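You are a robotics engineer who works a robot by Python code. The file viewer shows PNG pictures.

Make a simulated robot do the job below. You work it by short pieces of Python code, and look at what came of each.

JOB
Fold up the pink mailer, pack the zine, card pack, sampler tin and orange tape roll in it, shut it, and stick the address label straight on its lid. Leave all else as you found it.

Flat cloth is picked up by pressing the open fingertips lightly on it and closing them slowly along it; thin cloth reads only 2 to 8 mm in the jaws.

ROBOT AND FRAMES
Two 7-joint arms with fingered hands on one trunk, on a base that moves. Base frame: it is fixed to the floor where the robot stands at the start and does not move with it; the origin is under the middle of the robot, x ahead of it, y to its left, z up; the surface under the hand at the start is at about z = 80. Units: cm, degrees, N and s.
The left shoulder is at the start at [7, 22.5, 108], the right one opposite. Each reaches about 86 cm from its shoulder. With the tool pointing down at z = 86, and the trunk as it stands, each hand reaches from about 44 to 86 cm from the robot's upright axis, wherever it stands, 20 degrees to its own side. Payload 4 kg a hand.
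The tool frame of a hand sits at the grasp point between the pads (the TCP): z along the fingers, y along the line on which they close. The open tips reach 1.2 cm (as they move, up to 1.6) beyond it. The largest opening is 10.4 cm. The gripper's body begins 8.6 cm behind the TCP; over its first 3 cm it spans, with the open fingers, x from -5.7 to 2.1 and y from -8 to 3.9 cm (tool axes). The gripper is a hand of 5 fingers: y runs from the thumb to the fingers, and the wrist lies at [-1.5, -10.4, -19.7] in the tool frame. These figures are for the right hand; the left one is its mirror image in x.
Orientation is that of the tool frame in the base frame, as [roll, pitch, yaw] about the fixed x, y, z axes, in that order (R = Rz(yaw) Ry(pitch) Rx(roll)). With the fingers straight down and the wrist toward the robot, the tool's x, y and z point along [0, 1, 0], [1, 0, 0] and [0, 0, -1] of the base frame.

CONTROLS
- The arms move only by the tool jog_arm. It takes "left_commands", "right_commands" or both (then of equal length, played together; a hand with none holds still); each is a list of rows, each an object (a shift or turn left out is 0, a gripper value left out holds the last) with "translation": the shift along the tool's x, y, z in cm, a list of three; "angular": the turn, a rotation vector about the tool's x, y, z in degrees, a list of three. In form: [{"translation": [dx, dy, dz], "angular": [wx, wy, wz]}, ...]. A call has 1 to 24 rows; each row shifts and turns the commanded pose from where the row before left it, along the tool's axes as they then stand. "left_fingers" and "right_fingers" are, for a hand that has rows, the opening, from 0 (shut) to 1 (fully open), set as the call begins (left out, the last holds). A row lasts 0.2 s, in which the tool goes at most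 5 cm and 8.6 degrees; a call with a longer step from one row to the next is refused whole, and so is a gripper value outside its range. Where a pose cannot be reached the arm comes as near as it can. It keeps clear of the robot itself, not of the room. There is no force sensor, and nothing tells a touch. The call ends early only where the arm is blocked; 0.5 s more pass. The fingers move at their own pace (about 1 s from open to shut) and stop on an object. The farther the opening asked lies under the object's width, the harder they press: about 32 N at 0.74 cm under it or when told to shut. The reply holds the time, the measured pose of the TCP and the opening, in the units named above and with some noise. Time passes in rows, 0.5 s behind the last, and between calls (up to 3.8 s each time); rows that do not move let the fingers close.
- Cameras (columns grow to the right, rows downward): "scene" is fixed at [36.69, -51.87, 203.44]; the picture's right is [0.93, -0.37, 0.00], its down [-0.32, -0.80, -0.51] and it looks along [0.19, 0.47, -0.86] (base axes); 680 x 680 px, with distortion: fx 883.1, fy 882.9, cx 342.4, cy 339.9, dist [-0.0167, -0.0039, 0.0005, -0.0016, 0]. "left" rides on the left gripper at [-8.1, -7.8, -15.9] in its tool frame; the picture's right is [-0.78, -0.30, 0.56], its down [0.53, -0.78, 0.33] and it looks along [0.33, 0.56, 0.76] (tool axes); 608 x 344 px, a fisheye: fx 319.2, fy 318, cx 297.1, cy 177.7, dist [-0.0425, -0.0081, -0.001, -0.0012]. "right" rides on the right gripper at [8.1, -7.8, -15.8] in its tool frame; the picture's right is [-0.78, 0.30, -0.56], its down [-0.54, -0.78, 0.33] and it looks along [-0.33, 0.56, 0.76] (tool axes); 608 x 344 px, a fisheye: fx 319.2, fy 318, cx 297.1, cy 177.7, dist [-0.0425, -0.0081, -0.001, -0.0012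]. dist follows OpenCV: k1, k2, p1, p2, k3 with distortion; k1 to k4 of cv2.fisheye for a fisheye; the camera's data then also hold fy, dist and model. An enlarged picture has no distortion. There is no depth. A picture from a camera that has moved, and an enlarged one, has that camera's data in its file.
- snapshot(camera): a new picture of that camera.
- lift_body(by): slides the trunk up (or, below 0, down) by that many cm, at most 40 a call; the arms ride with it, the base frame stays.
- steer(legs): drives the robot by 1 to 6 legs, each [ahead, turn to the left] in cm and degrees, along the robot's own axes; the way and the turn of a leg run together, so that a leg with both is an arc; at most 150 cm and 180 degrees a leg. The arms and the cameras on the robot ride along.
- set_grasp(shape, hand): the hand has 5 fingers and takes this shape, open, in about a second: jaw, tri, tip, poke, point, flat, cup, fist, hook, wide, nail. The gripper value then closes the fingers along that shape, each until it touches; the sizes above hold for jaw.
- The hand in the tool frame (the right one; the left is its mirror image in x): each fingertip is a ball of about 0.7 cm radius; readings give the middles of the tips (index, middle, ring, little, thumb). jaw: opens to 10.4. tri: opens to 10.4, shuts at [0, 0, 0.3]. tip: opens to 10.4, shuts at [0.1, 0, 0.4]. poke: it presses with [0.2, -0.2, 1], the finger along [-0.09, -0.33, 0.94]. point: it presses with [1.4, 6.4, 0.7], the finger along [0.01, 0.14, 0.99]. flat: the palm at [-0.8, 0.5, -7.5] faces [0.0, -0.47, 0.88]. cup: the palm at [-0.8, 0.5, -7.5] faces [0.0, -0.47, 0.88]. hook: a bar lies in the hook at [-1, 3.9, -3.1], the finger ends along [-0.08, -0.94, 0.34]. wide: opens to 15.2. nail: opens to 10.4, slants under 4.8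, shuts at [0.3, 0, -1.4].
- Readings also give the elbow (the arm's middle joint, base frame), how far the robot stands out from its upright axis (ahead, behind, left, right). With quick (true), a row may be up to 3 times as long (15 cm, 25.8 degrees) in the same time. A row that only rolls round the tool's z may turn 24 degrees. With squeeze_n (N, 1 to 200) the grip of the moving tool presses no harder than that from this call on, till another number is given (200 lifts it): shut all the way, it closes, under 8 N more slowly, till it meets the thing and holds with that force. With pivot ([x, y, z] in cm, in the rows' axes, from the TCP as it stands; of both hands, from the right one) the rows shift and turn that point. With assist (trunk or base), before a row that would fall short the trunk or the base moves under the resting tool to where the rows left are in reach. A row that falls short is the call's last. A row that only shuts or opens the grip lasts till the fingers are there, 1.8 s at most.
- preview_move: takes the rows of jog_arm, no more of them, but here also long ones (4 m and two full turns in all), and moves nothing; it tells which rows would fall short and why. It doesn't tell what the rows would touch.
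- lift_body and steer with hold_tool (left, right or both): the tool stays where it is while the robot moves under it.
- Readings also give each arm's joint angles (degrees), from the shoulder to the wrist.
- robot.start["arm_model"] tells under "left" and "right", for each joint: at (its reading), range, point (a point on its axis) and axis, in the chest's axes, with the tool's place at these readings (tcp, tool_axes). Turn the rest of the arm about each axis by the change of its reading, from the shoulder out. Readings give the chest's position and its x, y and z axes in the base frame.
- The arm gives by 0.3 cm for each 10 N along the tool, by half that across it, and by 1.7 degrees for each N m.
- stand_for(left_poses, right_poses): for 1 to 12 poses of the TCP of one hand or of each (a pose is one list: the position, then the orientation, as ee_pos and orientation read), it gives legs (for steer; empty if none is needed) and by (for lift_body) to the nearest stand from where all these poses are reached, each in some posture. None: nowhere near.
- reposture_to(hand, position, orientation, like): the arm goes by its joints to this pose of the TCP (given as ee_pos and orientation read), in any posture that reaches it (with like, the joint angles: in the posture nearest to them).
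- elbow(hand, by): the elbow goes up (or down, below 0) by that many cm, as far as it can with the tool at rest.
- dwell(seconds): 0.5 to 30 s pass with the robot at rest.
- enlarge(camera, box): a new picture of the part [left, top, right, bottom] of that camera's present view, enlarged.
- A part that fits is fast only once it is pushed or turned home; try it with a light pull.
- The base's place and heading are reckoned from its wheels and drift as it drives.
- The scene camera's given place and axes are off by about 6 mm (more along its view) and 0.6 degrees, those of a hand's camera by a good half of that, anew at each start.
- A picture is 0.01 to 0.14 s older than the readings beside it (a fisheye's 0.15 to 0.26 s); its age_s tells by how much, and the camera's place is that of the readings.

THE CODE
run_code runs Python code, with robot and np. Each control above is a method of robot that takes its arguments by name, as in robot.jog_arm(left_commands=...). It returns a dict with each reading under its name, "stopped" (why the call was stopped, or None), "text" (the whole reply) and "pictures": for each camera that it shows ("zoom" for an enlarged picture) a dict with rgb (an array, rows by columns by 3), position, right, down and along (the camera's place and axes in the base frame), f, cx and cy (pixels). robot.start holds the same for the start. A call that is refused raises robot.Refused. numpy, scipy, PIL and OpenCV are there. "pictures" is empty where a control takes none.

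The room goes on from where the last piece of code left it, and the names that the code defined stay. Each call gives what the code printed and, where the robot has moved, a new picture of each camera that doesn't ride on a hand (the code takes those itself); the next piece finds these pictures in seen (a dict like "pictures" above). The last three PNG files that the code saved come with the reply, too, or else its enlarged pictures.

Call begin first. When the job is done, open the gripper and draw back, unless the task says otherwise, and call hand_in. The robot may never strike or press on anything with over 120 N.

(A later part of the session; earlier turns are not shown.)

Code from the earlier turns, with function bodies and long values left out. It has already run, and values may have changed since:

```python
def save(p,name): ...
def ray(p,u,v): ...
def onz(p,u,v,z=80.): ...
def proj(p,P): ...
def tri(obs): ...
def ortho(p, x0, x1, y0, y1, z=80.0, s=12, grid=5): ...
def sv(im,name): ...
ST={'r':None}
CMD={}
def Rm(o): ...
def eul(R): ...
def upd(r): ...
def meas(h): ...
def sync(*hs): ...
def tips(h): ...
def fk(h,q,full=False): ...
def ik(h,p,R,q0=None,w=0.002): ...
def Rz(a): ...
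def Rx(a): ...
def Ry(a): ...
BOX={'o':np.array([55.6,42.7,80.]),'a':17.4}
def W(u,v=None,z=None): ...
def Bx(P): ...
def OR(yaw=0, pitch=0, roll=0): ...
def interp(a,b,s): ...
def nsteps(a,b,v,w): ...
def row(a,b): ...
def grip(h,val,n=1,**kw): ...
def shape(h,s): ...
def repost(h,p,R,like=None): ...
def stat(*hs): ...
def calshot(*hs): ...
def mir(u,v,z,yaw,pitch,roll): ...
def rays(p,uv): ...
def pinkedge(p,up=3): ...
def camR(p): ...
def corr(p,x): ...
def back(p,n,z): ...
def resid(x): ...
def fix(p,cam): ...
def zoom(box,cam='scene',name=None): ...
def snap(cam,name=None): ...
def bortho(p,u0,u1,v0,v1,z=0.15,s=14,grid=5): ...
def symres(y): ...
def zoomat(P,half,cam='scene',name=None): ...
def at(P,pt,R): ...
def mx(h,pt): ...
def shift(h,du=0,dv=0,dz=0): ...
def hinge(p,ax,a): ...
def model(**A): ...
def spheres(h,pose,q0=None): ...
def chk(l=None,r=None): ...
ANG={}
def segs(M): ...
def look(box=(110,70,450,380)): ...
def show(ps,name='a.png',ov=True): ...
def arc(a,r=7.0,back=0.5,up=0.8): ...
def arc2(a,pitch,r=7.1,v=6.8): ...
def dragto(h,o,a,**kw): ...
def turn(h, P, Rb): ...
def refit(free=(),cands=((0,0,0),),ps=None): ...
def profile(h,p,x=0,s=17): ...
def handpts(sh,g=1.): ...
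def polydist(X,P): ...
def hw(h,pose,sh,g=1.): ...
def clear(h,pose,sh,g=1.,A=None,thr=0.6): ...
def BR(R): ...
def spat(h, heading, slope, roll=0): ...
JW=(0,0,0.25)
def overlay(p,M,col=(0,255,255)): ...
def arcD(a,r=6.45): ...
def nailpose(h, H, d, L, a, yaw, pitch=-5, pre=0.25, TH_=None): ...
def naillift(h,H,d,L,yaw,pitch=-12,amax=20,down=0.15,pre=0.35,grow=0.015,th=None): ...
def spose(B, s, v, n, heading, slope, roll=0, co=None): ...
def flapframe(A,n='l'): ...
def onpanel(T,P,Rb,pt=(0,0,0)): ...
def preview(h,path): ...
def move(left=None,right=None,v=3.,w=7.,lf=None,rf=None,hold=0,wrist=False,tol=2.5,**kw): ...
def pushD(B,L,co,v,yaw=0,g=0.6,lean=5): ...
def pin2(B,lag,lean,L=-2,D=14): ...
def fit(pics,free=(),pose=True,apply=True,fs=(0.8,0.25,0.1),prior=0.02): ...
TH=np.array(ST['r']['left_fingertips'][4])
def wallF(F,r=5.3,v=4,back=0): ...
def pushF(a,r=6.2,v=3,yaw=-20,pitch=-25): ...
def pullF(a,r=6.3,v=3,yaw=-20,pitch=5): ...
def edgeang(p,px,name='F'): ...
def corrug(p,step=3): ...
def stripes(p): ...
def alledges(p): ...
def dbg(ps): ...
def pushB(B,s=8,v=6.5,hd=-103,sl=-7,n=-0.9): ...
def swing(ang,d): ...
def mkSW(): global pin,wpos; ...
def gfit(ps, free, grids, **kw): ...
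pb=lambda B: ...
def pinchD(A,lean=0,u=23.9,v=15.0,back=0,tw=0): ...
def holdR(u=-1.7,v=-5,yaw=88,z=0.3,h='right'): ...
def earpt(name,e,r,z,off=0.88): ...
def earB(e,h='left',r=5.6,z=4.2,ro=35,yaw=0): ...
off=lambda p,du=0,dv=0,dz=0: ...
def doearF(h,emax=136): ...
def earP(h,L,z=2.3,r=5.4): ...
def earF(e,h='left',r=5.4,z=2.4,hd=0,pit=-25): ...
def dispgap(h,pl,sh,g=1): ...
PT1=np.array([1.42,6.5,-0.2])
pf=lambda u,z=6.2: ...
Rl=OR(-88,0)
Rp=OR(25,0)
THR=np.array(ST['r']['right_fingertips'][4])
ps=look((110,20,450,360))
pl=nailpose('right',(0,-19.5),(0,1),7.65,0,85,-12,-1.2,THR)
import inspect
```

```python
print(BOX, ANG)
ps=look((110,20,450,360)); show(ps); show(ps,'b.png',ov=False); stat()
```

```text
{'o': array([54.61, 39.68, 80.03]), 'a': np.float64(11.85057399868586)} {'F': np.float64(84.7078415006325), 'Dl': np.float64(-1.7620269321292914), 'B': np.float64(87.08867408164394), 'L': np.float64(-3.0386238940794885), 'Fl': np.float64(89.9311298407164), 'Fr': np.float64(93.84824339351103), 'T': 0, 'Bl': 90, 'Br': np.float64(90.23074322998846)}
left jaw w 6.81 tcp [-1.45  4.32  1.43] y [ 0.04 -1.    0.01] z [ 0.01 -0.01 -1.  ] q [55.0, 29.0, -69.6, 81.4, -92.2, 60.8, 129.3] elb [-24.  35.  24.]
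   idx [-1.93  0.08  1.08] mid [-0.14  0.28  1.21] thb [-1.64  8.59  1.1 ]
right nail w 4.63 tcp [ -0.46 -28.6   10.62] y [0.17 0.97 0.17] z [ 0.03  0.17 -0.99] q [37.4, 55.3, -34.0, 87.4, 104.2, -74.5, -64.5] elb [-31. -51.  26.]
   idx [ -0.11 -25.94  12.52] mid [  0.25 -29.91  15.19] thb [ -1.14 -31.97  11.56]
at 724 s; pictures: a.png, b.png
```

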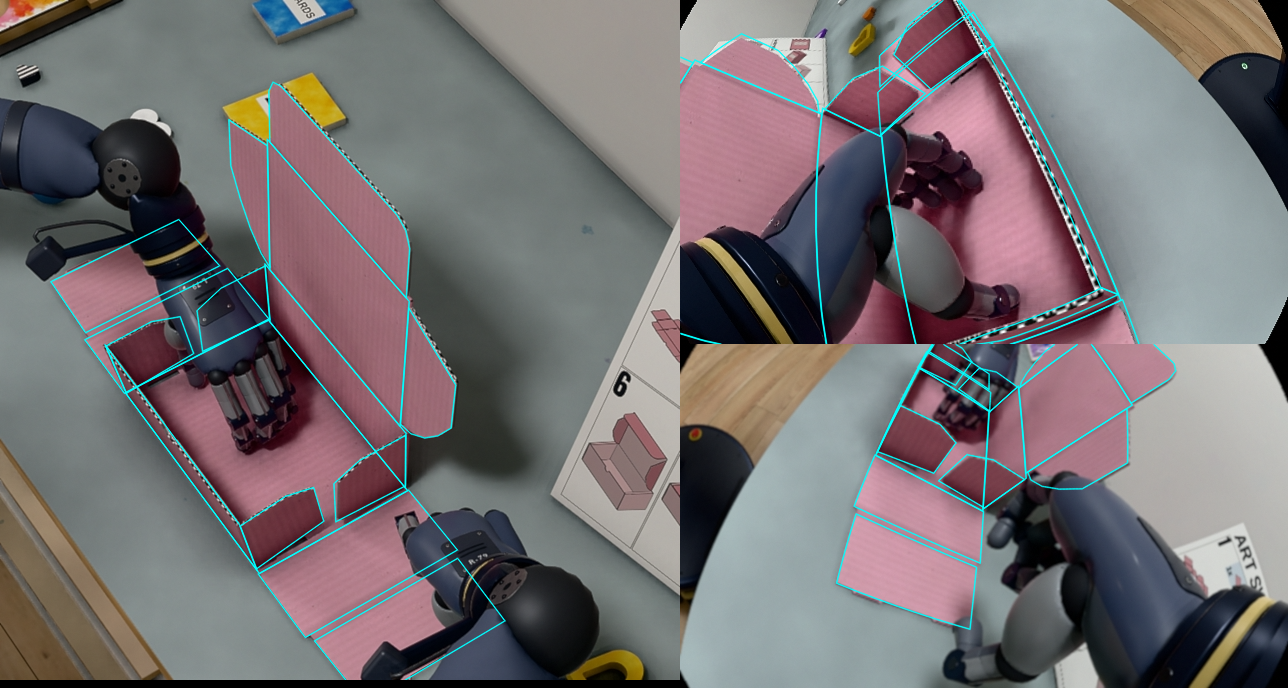

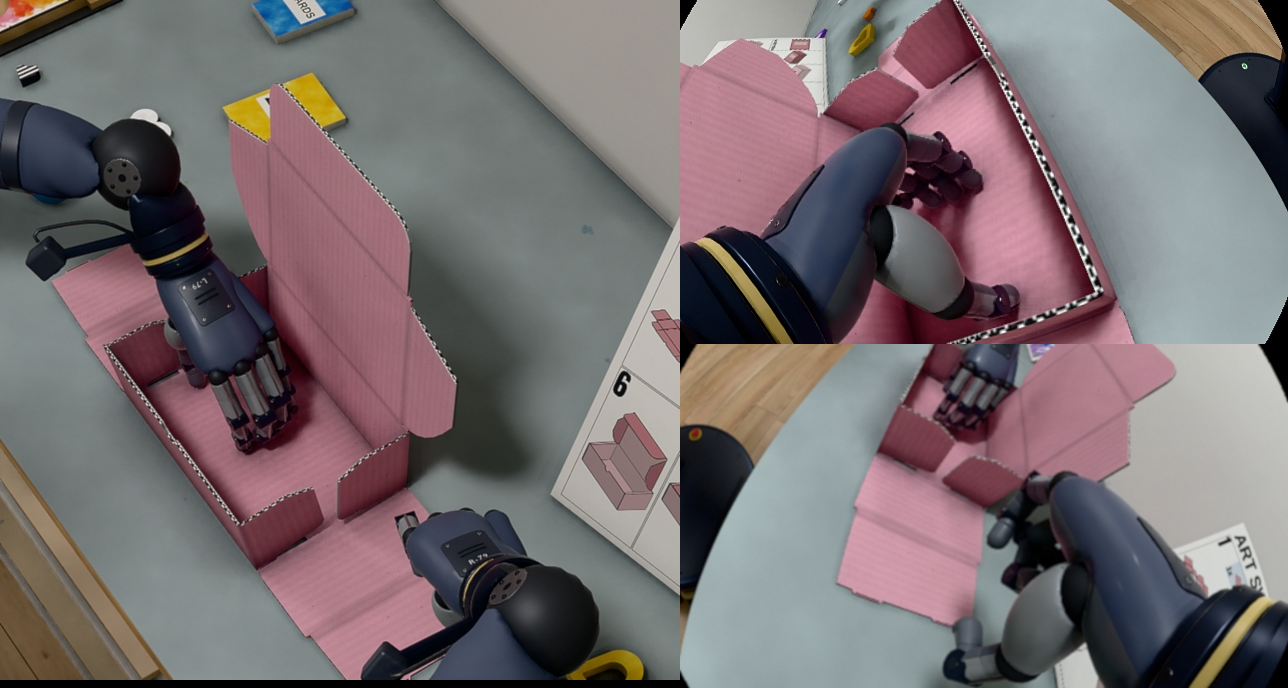

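```python
def sidelift(h,amax=70,u=0):
    s=-1 if h=='right' else 1; th=mx(h,THR) if h=='left' else THR
    th=np.array(THR)*([1,1,1] if h=='right' else [-1,1,1])
    f=lambda a,p_,pit=-12:nailpose(h,(u,s*19.5),(0,-s),7.65,a,-s*85,pit,p_,th)
    dn=np.array([0,0,0.15]); p0=f(0,-1.2)
    move(**{h:(p0[0]+[0,0,3],p0[1])}); move(**{h:(p0[0]+[0,0,0.8],p0[1])},hold=1)
    path=[(p0[0]-dn,p0[1]),(f(0,0.35)[0]-dn,p0[1])]+[f(a,0.35+0.02*min(a,25),-12+min(12,max(0,a-15)*0.5)) for a in [1.5,4,8,12,16]+list(range(20,amax+1,5))]
    move(**{h:path},v=0.3); stat(h)
sidelift('right',40)
ps=look((150,150,450,450)); gfit(ps,('Sr','Ir'),(range(0,41,10),range(0,71,10))); show(ps)
```

```text
right nail w 4.67 tcp [  0.22 -22.02   3.64] y [0.09 1.   0.01] z [ 0.01  0.   -1.  ] q [41.5, 44.7, -44.9, 85.7, 88.7, -72.6, -59.8] elb [-27. -46.  23.]
   idx [  0.37 -19.06   5.06] mid [  1.06 -22.49   8.35] thb [ -0.2  -25.22   5.14]
fit d [0.05 0.38 0.49] {'Sr': -2.1, 'Ir': 5.7} med 0.08
at 733 s; pictures: scene, a.png
```

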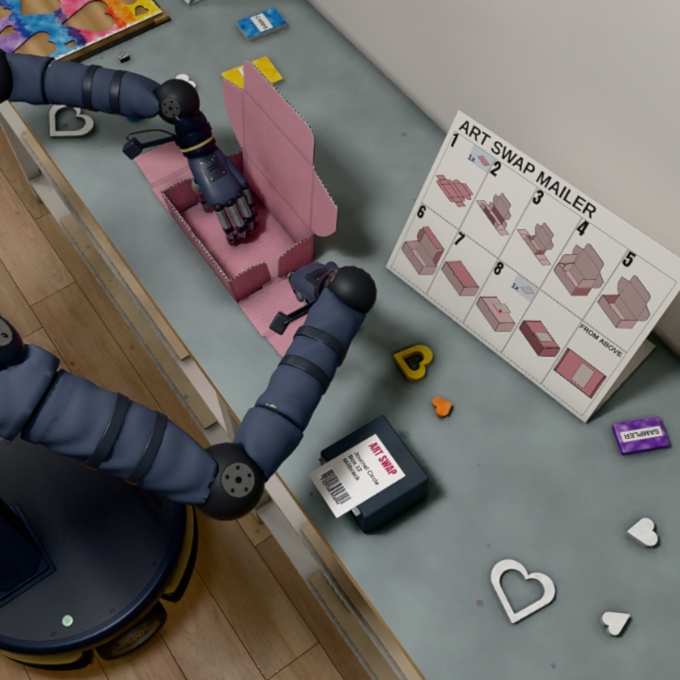

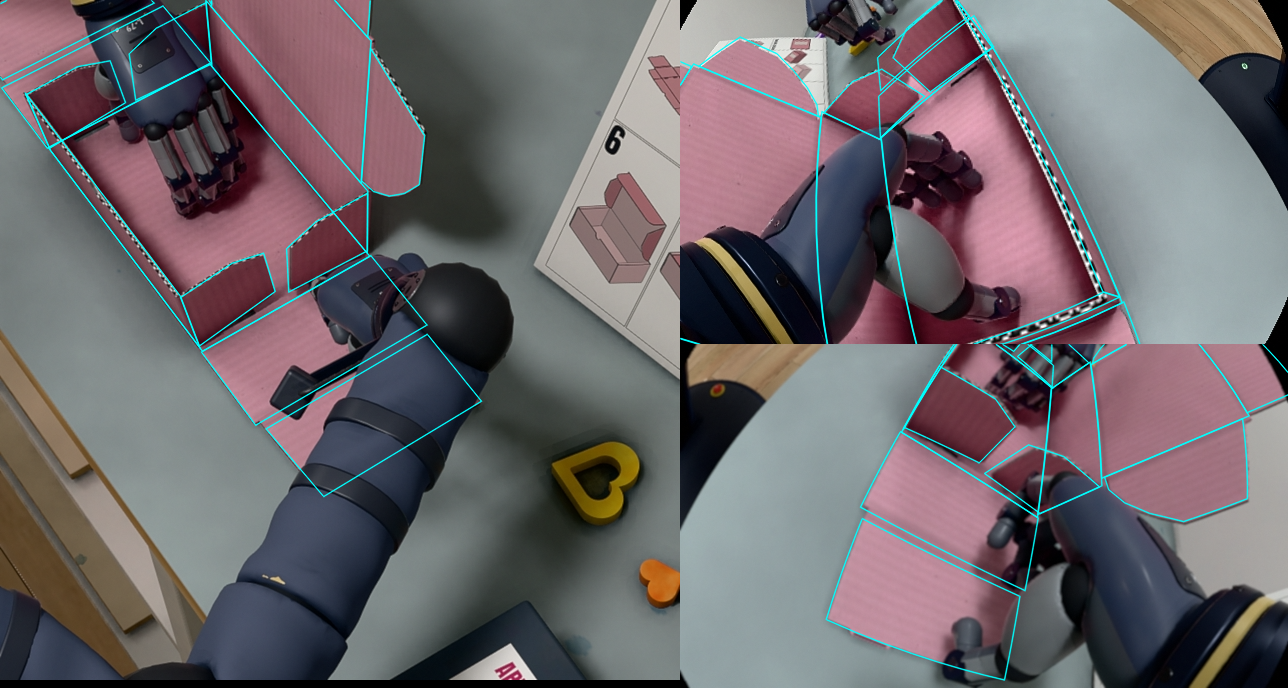

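```python
R=OR(85,-12); move(right=at((-1,-31,6),THR,R))
p=snap('right'); a=zoomat(W(0,-27,0),110,'right','a.png')
ps=look((150,150,450,450)); fit(ps,('Sr','Ir')); show(ps,'b.png'); print(BOX)
```

```text
fit d [-0.02 -0.03 -0.08] {'Sr': 0.3, 'Ir': 0.4} med 0.08
{'o': array([54.57, 40.03, 80.03]), 'a': np.float64(12.257238862784973)}
at 734 s; pictures: scene, a.png, b.png
```

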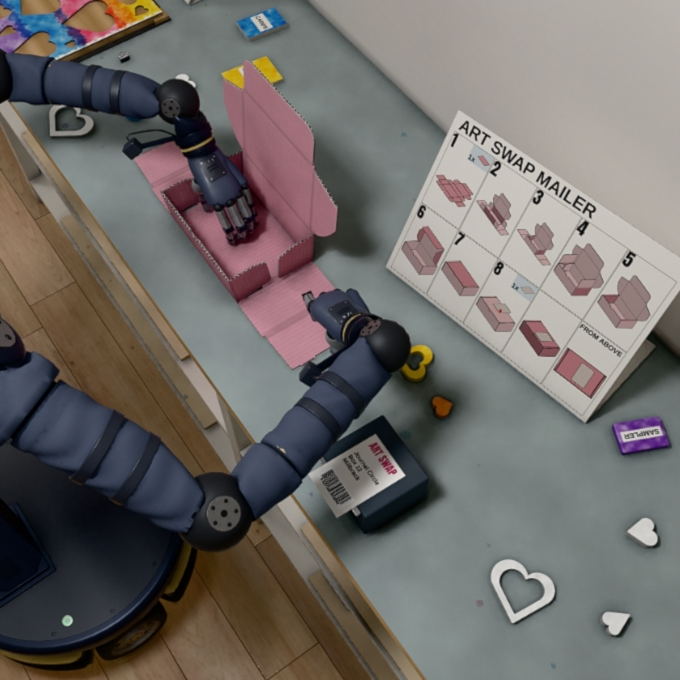

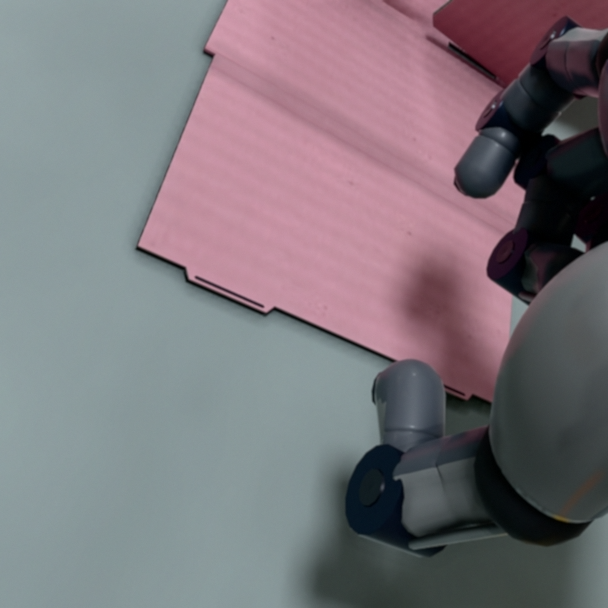

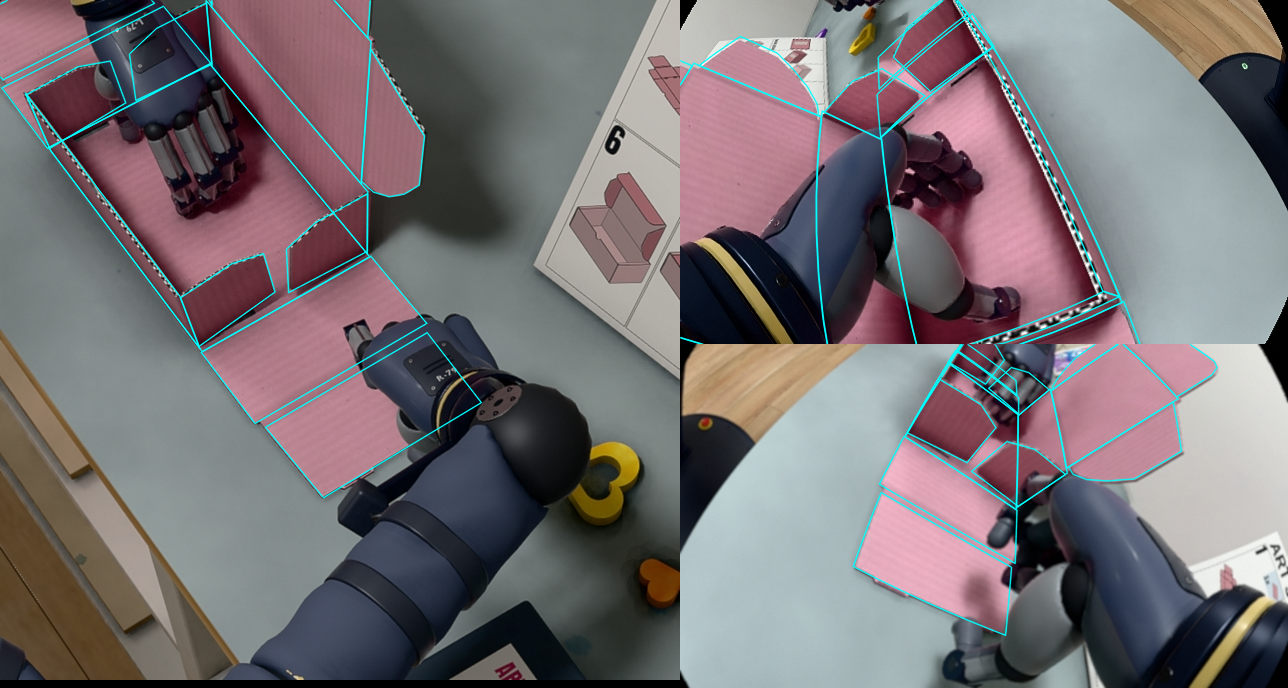

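```python
print(TH,THR); stat()
h='right'; s=-1; th=np.array(THR)
f=lambda a,p_,pit=-12:nailpose(h,(0,s*19.5),(0,-s),7.65,a,-s*85,pit,p_,th)
p0=f(0,-1.0)
move(right=(p0[0]+[0,0,2],p0[1])); move(right=(p0[0]+[0,0,0.8],p0[1]),hold=1); stat('right')
for dz in (0.3,0.1,-0.1,-0.25):
    move(right=(p0[0]+[0,0,dz],p0[1]),v=0.3,hold=1); p,R=meas('right'); print(dz,Bx(p+R@th),Bx(CMD['right'][0]+CMD['right'][1]@th),Bx(tips('right')[4]))
a=zoomat(W(0,-27,0),60,'right','a.png')
```

```text
[ 0.01 -3.12 -1.37] [ 0.1  -3.22 -1.52]
left jaw w 6.86 tcp [-1.36  4.03  1.38] y [ 0.03 -1.    0.01] z [ 0.   -0.01 -1.  ] q [55.0, 29.1, -69.5, 81.4, -92.1, 60.9, 129.3] elb [-23.  35.  24.]
   idx [-1.86 -0.2   1.03] mid [-0.19  0.11  1.07] thb [-1.49  8.41  1.05]
right nail w 4.67 tcp [ -0.73 -27.46   5.4 ] y [0.08 0.97 0.21] z [ 0.02  0.21 -0.98] q [35.2, 50.3, -35.6, 80.5, 104.8, -74.8, -75.6] elb [-31. -49.  23.]
   idx [ -0.63 -24.85   7.4 ] mid [  0.04 -28.88   9.92] thb [ -1.13 -30.9    6.21]
right nail w 4.67 tcp [  0.26 -25.37   0.97] y [0.09 0.97 0.21] z [ 0.01  0.21 -0.98] q [36.0, 44.5, -39.0, 73.3, 102.6, -72.6, -79.1] elb [-29. -46.  21.]
   idx [  0.39 -22.76   2.97] mid [  1.11 -26.79   5.48] thb [ -0.13 -28.82   1.79]
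0.3 [ -0.15 -28.82   1.23] [ -0.   -28.77   0.95] [ -0.15 -28.82   1.23]
0.1 [ -0.2  -28.88   0.87] [ -0.   -28.77   0.75] [ -0.2  -28.88   0.87]
-0.1 [ -0.21 -28.89   0.83] [ -0.   -28.77   0.55] [ -0.21 -28.89   0.83]
right off by [-0.19 -0.11  0.43] 0.0
-0.25 [ -0.19 -28.89   0.83] [ -0.   -28.77   0.4 ] [ -0.19 -28.89   0.83]
at 739 s; pictures: scene, a.png
```

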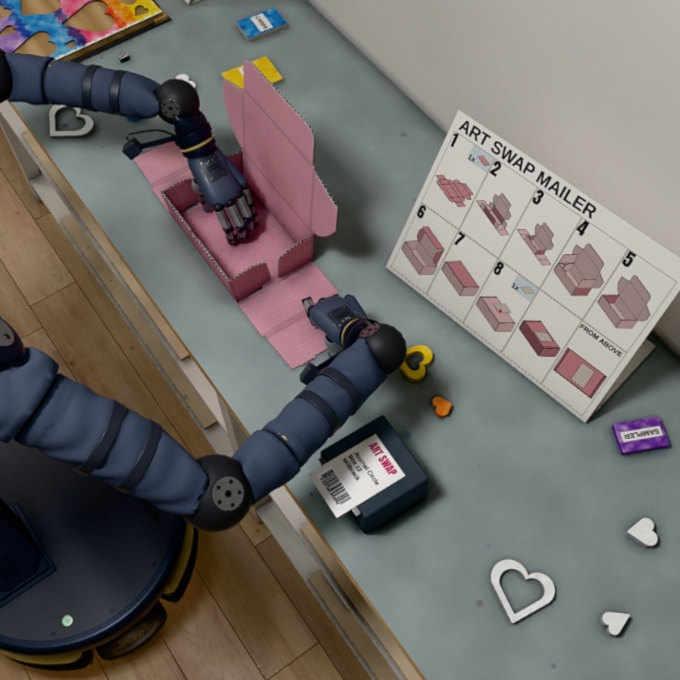

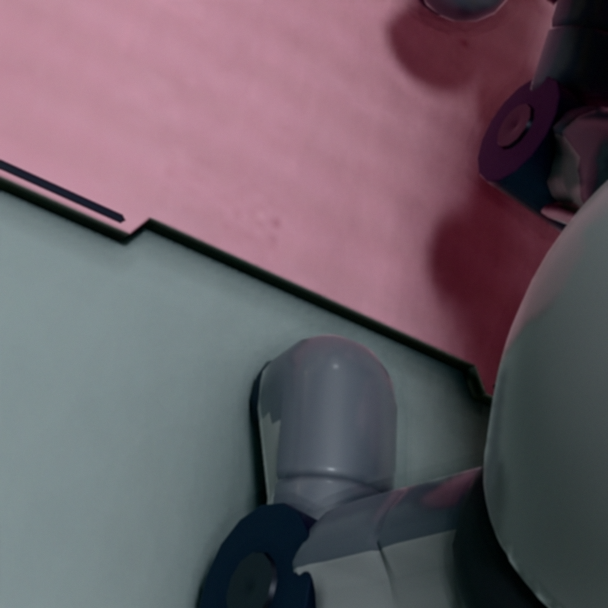

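```python
dn=np.array([0,0,0.2]); 
path=[(f(0,0.5)[0]-dn,p0[1])]+[(f(a,0.5+0.03*a)[0]-[0,0,0.12],p0[1]) for a in [1.5,4,8,12,16]]
move(right=path,v=0.3); stat()
a=zoomat(W(0,-26,1),110,'right','a.png'); ps=look((150,150,450,450)); fit(ps,('Sr','Ir')); show(ps,'b.png'); print(BOX)
```

```text
left jaw w 6.77 tcp [-1.4   4.14  1.46] y [ 0.03 -1.    0.01] z [ 0.   -0.01 -1.  ] q [54.9, 29.1, -69.5, 81.2, -92.0, 60.8, 128.9] elb [-23.  36.  23.]
   idx [-1.9   0.07  1.12] mid [-0.17  0.35  1.16] thb [-1.58  8.62  1.14]
right nail w 4.65 tcp [  0.16 -23.28   1.65] y [0.09 0.97 0.21] z [ 0.01  0.21 -0.98] q [35.9, 43.7, -39.3, 76.7, 100.9, -71.4, -75.2] elb [-29. -46.  21.]
   idx [  0.29 -20.68   3.65] mid [  1.01 -24.71   6.16] thb [ -0.23 -26.73   2.46]
fit d [-0.03  0.57 -0.11] {'Sr': -0.8, 'Ir': 1.6} med 0.08
{'o': array([54.43, 40.58, 80.03]), 'a': np.float64(12.145200377027427)}
at 743 s; pictures: scene, a.png, b.png
```

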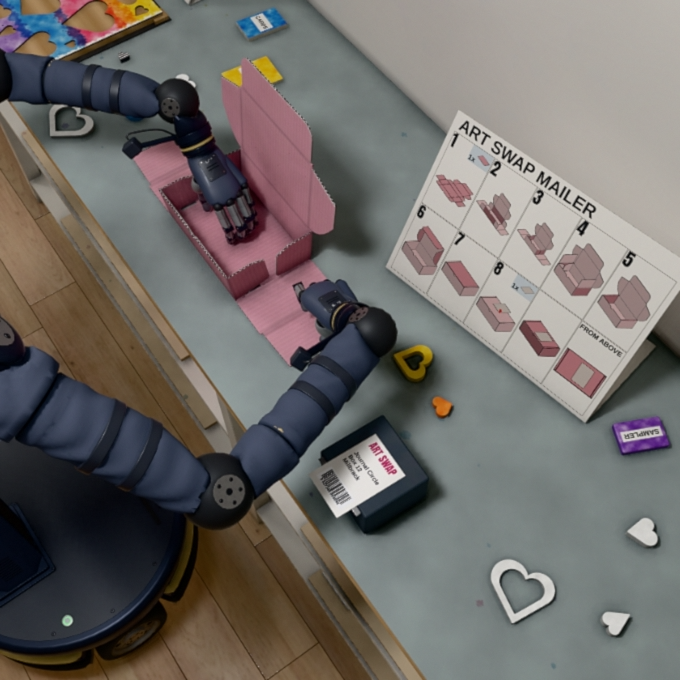

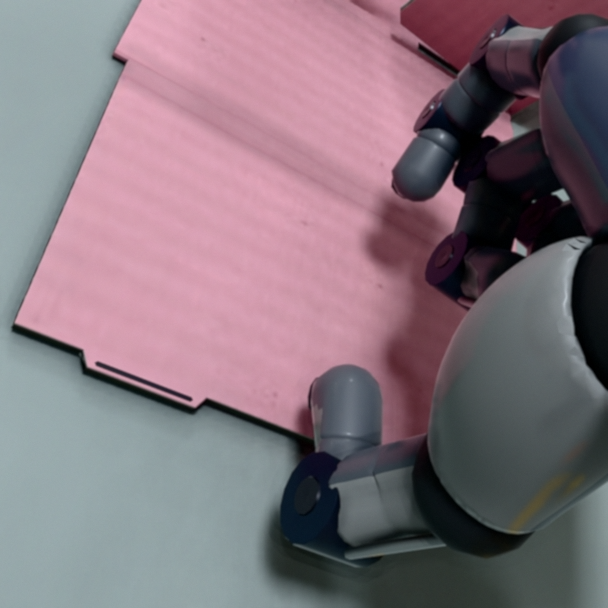

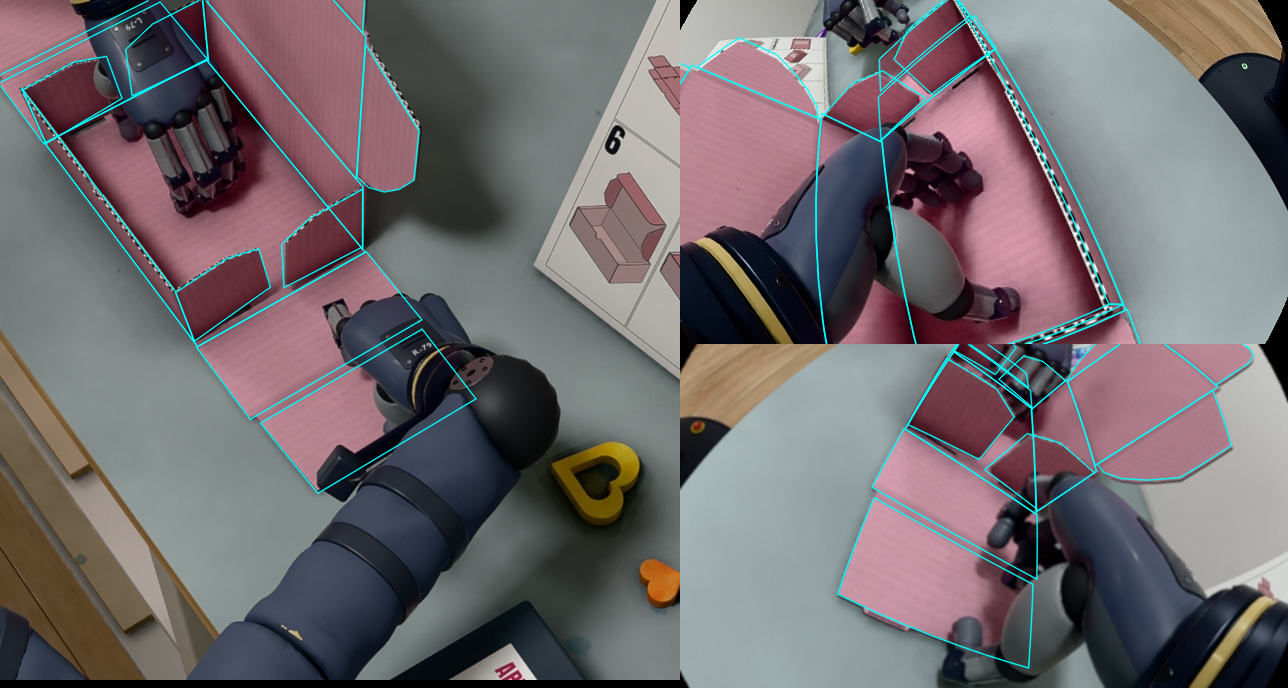

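```python
move(right=at((0,-29,3),THR,OR(85,-12)))
RL=OR(-88); move(left=at((-1.0,3.8,2.5),JW,RL)); sync('left'); move(left=at((-1.0,3.5,2.2),JW,RL),lf=0.55,hold=3); move(left=at((-1.0,3.5,-0.25),JW,RL),v=0.4); stat('left')
ps=look((150,150,450,450)); fit(ps,('Sr','Ir'))
p0=f(0,-1.0); move(right=(p0[0]+[0,0,0.8],p0[1]),hold=1)
path=[(p0[0]-dn,p0[1]),(f(0,0.45)[0]-dn,p0[1])]+[(f(a,0.45+0.03*a)[0]-[0,0,0.12],p0[1]) for a in [1.5,4,8,12,16]]
move(right=path,v=0.3); stat()
a=zoomat(W(0,-26,1),110,'right','a.png'); ps=look((150,150,450,450)); fit(ps,('Sr','Ir')); show(ps,'b.png'); print(BOX)
```

```text
left off by [ 0.13 -0.33  1.49] 0.8
left jaw w 5.69 tcp [-0.87  3.17  1.49] y [ 0.04 -1.    0.01] z [ 0.01 -0.01 -1.  ] q [55.2, 28.1, -69.5, 79.9, -92.2, 60.6, 128.9] elb [-23.  35.  24.]
   idx [-1.31 -0.24  1.09] mid [ 0.43 -0.4   1.1 ] thb [-1.05  6.99  1.22]
fit d [-0.02  0.04  0.15] {'Sr': -0.7, 'Ir': 1.3} med 0.07
right off by [-0.21 -0.85  0.09] 0.5
left jaw w 5.69 tcp [-0.8   3.08  1.49] y [ 0.04 -1.    0.  ] z [ 0.01 -0.   -1.  ] q [55.3, 28.1, -69.5, 80.0, -92.4, 60.7, 129.1] elb [-23.  34.  24.]
   idx [-1.2  -0.12  1.14] mid [ 0.44 -0.39  1.2 ] thb [-1.03  6.91  1.13]
right nail w 4.64 tcp [  0.18 -23.98   1.65] y [0.09 0.97 0.2 ] z [ 0.01  0.2  -0.98] q [36.6, 44.1, -40.5, 77.1, 100.9, -70.4, -74.6] elb [-29. -47.  21.]
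   idx [  0.32 -21.37   3.64] mid [  0.99 -25.39   6.17] thb [ -0.25 -27.36   2.44]
fit d [-0.03  0.37 -0.26] {'Sr': -0.6, 'Ir': 14.2} med 0.05
{'o': array([54.3 , 40.97, 80.03]), 'a': np.float64(12.033608078336256)}
at 754 s; pictures: scene, a.png, b.png
```

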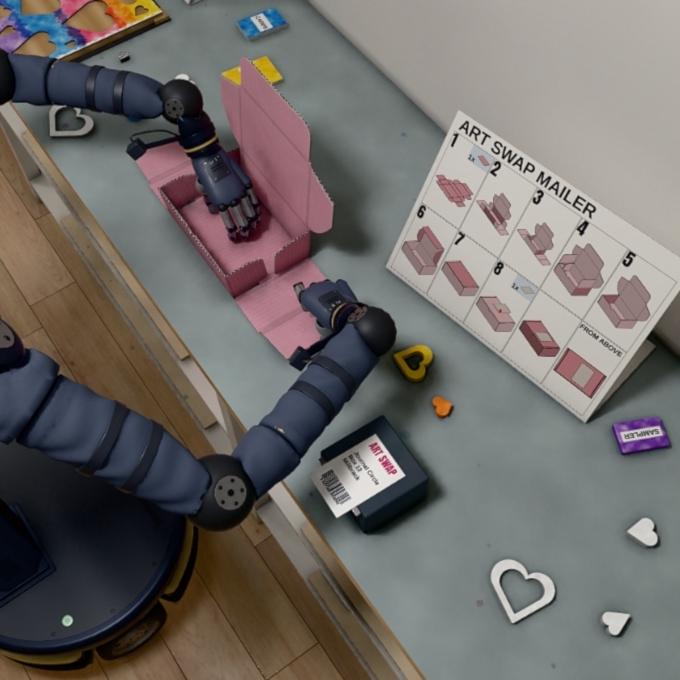

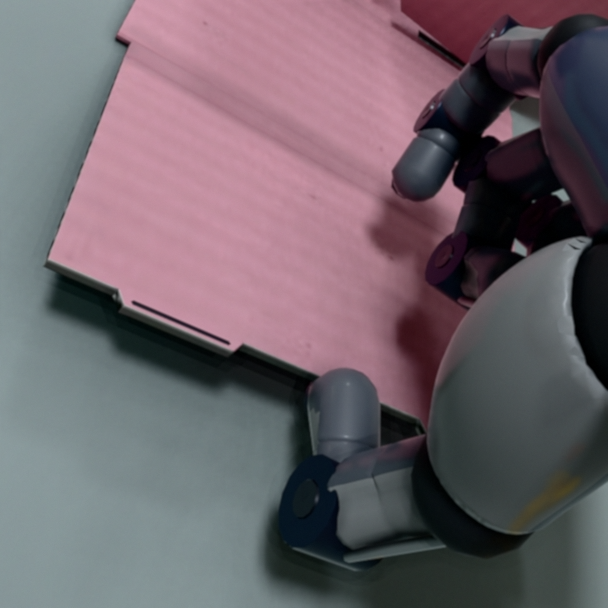

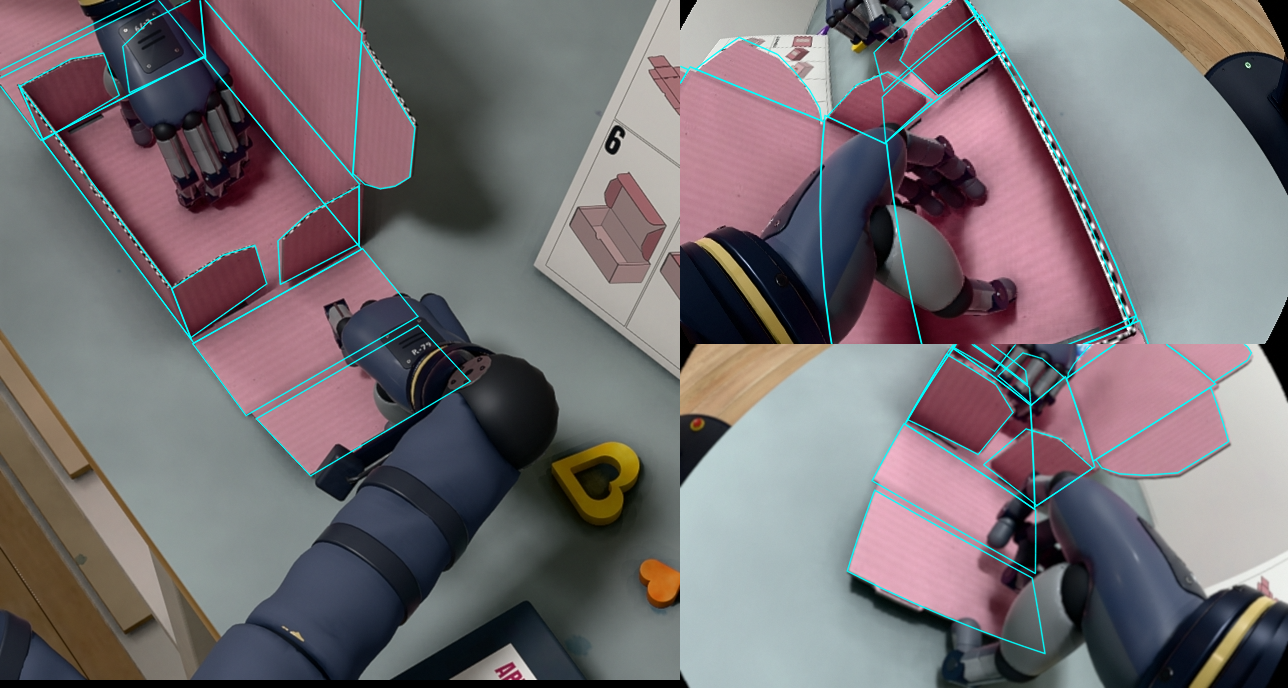

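```python
path=[f(a,0.5-0.15*(a-16)/64,-12+min(14,(a-16)*0.4)) for a in range(20,81,5)]
print([clear('right',pp,'nail',0.45,dict(ANG,Ir=0)) for pp in path[-1:]])
move(right=path,v=0.5); stat()
ps=look((150,150,450,450)); gfit(ps,('Sr','Ir'),(range(0,41,10),range(0,101,10))); show(ps); show(ps,'b.png',ov=False); print(BOX)
```

```text
[{}]
right off by [-0.05 -0.19  0.47] 0.4
left jaw w 5.7 tcp [-0.8   2.79  1.49] y [ 0.04 -1.    0.  ] z [ 0.01 -0.   -1.  ] q [55.3, 28.1, -69.6, 80.0, -92.4, 60.7, 129.2] elb [-23.  34.  24.]
   idx [-1.18 -0.41  1.14] mid [ 0.46 -0.67  1.2 ] thb [-1.04  6.62  1.13]
right nail w 4.65 tcp [  0.34 -18.28   6.81] y [ 0.09  1.   -0.03] z [ 0.01 -0.03 -1.  ] q [47.0, 40.4, -48.6, 89.7, 83.8, -74.2, -49.6] elb [-25. -45.  23.]
   idx [  0.48 -15.27   8.12] mid [  1.15 -18.57  11.54] thb [ -0.08 -21.35   8.39]
fit d [-0.    0.12  0.07] {'Sr': -2.5, 'Ir': 86.2} med 0.05
{'o': array([54.27, 41.09, 80.03]), 'a': np.float64(12.104993080929281)}
at 760 s; pictures: scene, a.png, b.png
```

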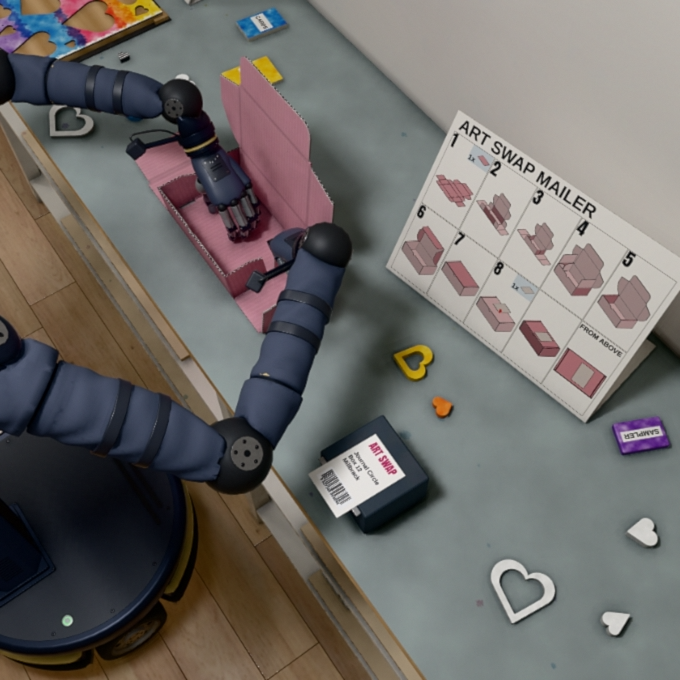

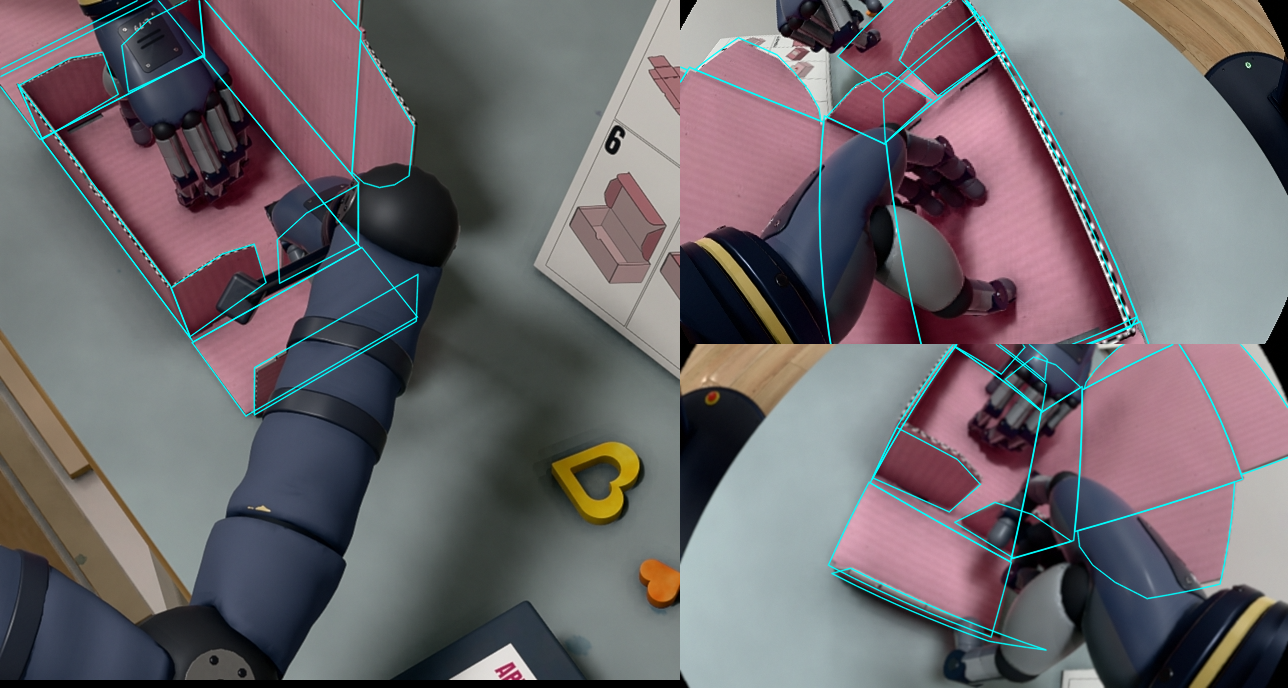

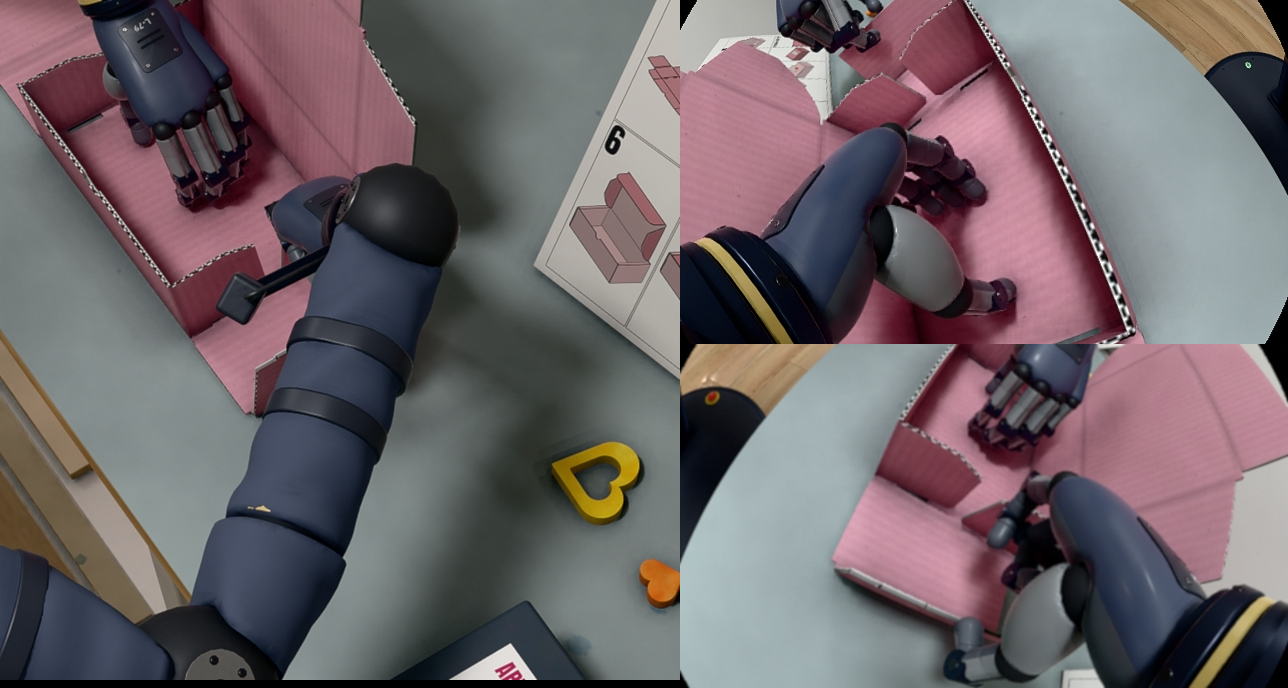

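```python
path=[f(70,0.0,0),f(60,-0.1,-3),f(50,-0.3,-6),f(40,-0.8,-10),f(35,-2,-12)]
move(right=path,v=1.); stat('right')
ps=look((150,150,450,450)); gfit(ps,('Sr','Ir'),(range(0,41,10),range(0,101,10))); show(ps); print(BOX)
```

```text
right nail w 4.73 tcp [  0.02 -24.61   5.48] y [0.09 0.97 0.21] z [ 0.01  0.21 -0.98] q [37.5, 46.5, -38.2, 81.7, 101.6, -72.9, -70.3] elb [-29. -48.  22.]
   idx [  0.15 -22.     7.48] mid [  0.85 -26.03   9.99] thb [ -0.39 -27.88   6.16]
fit d [-0.   -0.02  0.07] {'Sr': -1.7, 'Ir': 42.0} med 0.06
{'o': array([54.27, 41.07, 80.03]), 'a': np.float64(12.17267059372378)}
at 762 s; pictures: scene, a.png
```

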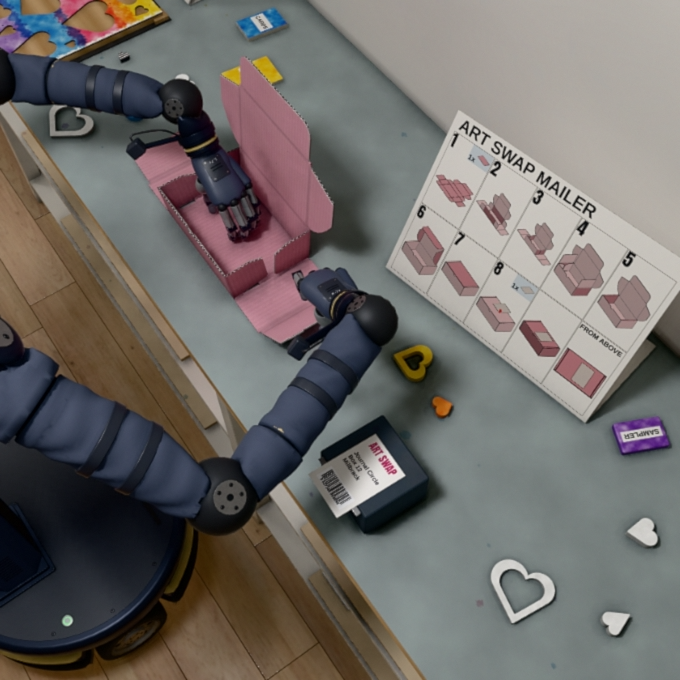

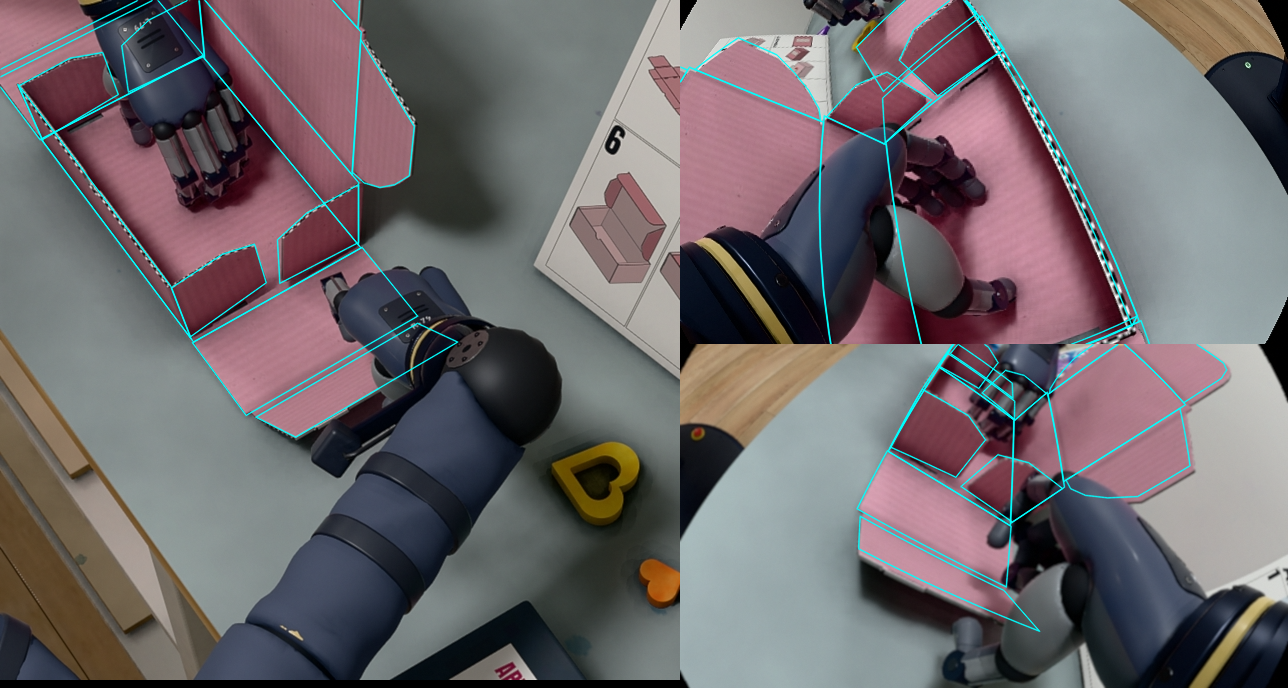

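```python
def sidept(S,I,r,off=0.85):
    d=lambda a:np.array([-np.cos(np.radians(a)),np.sin(np.radians(a))]); ph=np.radians(S+I)
    return np.array([0,0.1])+7.5*d(S)+0.7*d(S+I/2)+r*d(S+I)+off*np.array([-np.sin(ph),-np.cos(ph)])
def sidepose(h,wz,pitch,pt,u=0,yaw=88):
    s=-1 if h=='right' else 1
    return at((u,s*(11.65-wz[0]),wz[1]),pt,OR(-s*yaw,pitch))
ANG['Sr']=0; ANG['Ir']=40
for g in (0.2,0.3,0.4):
    for v in (5,6,7): print(g,v,clear('left',at((-1,v,1.2),JW,RL),'jaw',g,thr=0.8))
LH=at((-1,6,1.2),JW,RL)
def hh(l,lsh,lg,r,rsh,rg):
    a,ra,_=hw('left',l,lsh,lg); b,rb,_=hw('right',r,rsh,rg); return round(float((np.linalg.norm(a[:,None]-b[None],axis=2)-ra[:,None]-rb[None]).min()),1)
for S,I,pit in [(0,40,-25),(10,55,-25),(30,65,-25),(60,65,-22),(80,60,-20),(88,60,-20),(88,70,-20)]:
    pp=sidepose('right',sidept(S,I,5.8),pit,THR); print(S,I,clear('right',pp,'nail',0.45,dict(ANG,Sr=S,Ir=I)),hh(LH,'jaw',0.3,pp,'nail',0.45),dispgap('right',pp,'nail',0.45)); chk(LH,pp)
```

```text
0.2 5 {'base:idxT': 0.1, 'base:mid': 0.6, 'base:midT': 0.1, 'base:rngT': 0.5, 'base:thbT': 0.3, 'table:idxT': 0.3, 'table:mid': 0.7, 'table:midT': 0.2, 'table:rngT': 0.7, 'table:thbT': 0.4}
0.2 6 {'base:idxT': 0.1, 'base:mid': 0.6, 'base:midT': 0.1, 'base:rngT': 0.5, 'base:thbT': 0.3, 'Fl:thb': 0.5, 'table:idxT': 0.3, 'table:mid': 0.7, 'table:midT': 0.2, 'table:rngT': 0.7, 'table:thbT': 0.4}
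0.2 7 {'base:idxT': 0.1, 'base:mid': 0.6, 'base:midT': 0.1, 'base:rngT': 0.5, 'base:thbT': 0.3, 'Fl:thb': -0.5, 'Fl:bulge': 0.6, 'table:idxT': 0.3, 'table:mid': 0.7, 'table:midT': 0.2, 'table:rngT': 0.7, 'table:thbT': 0.4}
0.3 5 {'base:idxT': 0.1, 'base:mid': 0.6, 'base:midT': 0.1, 'base:rngT': 0.5, 'base:thbT': 0.3, 'table:idxT': 0.3, 'table:mid': 0.8, 'table:midT': 0.2, 'table:rngT': 0.7, 'table:thbT': 0.4}
0.3 6 {'base:idxT': 0.1, 'base:mid': 0.6, 'base:midT': 0.1, 'base:rngT': 0.5, 'base:thbT': 0.3, 'Fl:thb': 0.4, 'table:idxT': 0.3, 'table:mid': 0.8, 'table:midT': 0.2, 'table:rngT': 0.7, 'table:thbT': 0.4}
0.3 7 {'base:idxT': 0.1, 'base:mid': 0.6, 'base:midT': 0.1, 'base:rngT': 0.5, 'base:thbT': 0.3, 'Fl:thb': -0.6, 'Fl:bulge': 0.6, 'table:idxT': 0.3, 'table:mid': 0.8, 'table:midT': 0.2, 'table:rngT': 0.7, 'table:thbT': 0.4}
0.4 5 {'base:idxT': 0.1, 'base:mid': 0.7, 'base:midT': 0.1, 'base:rngT': 0.5, 'base:thbT': 0.3, 'table:idxT': 0.3, 'table:midT': 0.2, 'table:rngT': 0.7, 'table:thbT': 0.4}
0.4 6 {'base:idxT': 0.1, 'base:mid': 0.7, 'base:midT': 0.1, 'base:rngT': 0.5, 'base:thbT': 0.3, 'Fl:thb': 0.3, 'table:idxT': 0.3, 'table:midT': 0.2, 'table:rngT': 0.7, 'table:thbT': 0.4}
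0.4 7 {'base:idxT': 0.1, 'base:mid': 0.7, 'base:midT': 0.1, 'base:rngT': 0.5, 'base:thbT': 0.3, 'Fl:thb': -0.7, 'Fl:thbT': 0.6, 'Fl:bulge': 0.6, 'table:idxT': 0.3, 'table:midT': 0.2, 'table:rngT': 0.7, 'table:thbT': 0.4}
0 40 {'Ir:thbT': -0.1} 17.5 5.2
gap 23.9 (5, 5) | L [ 55  32 -68  80 -90  62 125] 0.0 low 6.5 | R [ 34  39 -34  72 110 -74 -84] 0.0 low 6.3
10 55 {'Ir:thbT': -0.1} 16.3 7.6
gap 22.3 (5, 5) | L [ 55  32 -68  80 -90  62 125] 0.0 low 6.5 | R [ 35  40 -35  78 109 -73 -77] 0.0 low 9.6
30 65 {'Ir:thbT': -0.2} 13.8 9.8
gap 19.4 (5, 5) | L [ 55  32 -68  80 -90  62 125] 0.0 low 6.5 | R [ 39  39 -36  84 107 -70 -69] 0.0 low 13.2
60 65 {'Ir:thbT': -0.2} 8.9 11.0
gap 14.7 (5, 5) | L [ 55  32 -68  80 -90  62 125] 0.0 low 6.5 | R [ 43  34 -41  88  99 -68 -58] 0.0 low 15.5
80 60 {'Ir:thb': 0.6, 'Ir:thbT': -0.2} 5.6 11.0
gap 11.3 (5, 5) | L [ 55  32 -68  80 -90  62 125] 0.0 low 6.5 | R [ 46  29 -44  88  94 -66 -52] 0.0 low 15.6
88 60 {'Ir:thb': 0.5, 'Ir:thbT': -0.2} 4.1 11.2
gap 9.8 (5, 5) | L [ 55  32 -68  80 -90  62 125] 0.0 low 6.5 | R [ 46  27 -45  87  92 -65 -52] 0.0 low 15.1
88 70 {'Ir:thb': 0.3, 'Ir:thbT': -0.1} 3.0 11.2
gap 8.7 (5, 5) | L [ 55  32 -68  80 -90  62 125] 0.0 low 6.5 | R [ 45  26 -46  86  91 -65 -52] 0.0 low 14.2
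at 762 s; pictures: none, as the robot has not moved
```

```python
move(left=at((-1.0,3.0,2.5),JW,RL)); sync('left'); move(left=at((-1.0,5.3,2.2),JW,RL),lf=0.3,hold=3); move(left=at((-1.0,5.3,0.3),JW,RL),v=0.5); stat('left')
P=lambda S,I,r=5.8,off=0.9,pit=-22:sidepose('right',sidept(S,I,r,off),pit,THR)
st=sidept(0,40,5.8,1.4)
pre=[sidepose('right',st+[-3,2.5],-25,THR),sidepose('right',st+[-3,0],-25,THR),P(0,40,5.8,1.4,-25)]
print([clear('right',pp,'nail',0.45) for pp in pre],[dispgap('right',pp,'nail',0.45) for pp in pre])
move(right=pre,v=1.5,hold=1)
a=snap('right','c.png')
move(right=[P(0,42,pit=-25),P(5,52,pit=-25),P(15,58,pit=-25),P(30,62),P(45,62)],v=0.8); stat('right')
ps=look((150,150,450,450)); gfit(ps,('Sr','Ir'),(range(0,91,10),range(0,101,10))); show(ps); print(BOX)
```

```text
left off by [ 0.22 -0.05  0.98] 0.2
left jaw w 3.23 tcp [-0.78  5.25  1.53] y [ 0.03 -1.   -0.  ] z [ 0.  0. -1.] q [54.9, 30.9, -68.6, 80.3, -90.3, 62.1, 126.2] elb [-24.  35.  24.]
   idx [-1.35  2.98  1.1 ] mid [0.44 3.04 1.18] thb [-0.85  7.7   1.21]
[{}, {'Ir:mid': 0.1, 'Ir:rng': 0.1, 'Ir:lit': 0.1}, {'Ir:thbT': 0.5}] [6.1, 4.1, 4.8]
right nail w 4.69 tcp [  0.15 -12.79  11.78] y [0.03 0.93 0.38] z [ 0.01  0.38 -0.93] q [42.1, 38.2, -40.4, 87.8, 103.1, -68.3, -61.3] elb [-26. -45.  22.]
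   idx [  0.12 -10.57  14.2 ] mid [  0.99 -14.94  16.  ] thb [ -0.02 -16.22  12.05]
fit d [-0.    0.   -0.11] {'Sr': 41.2, 'Ir': 71.1} med 0.06
{'o': array([54.27, 41.08, 80.03]), 'a': np.float64(12.06190926550841)}
at 772 s; pictures: scene, c.png, a.png
```

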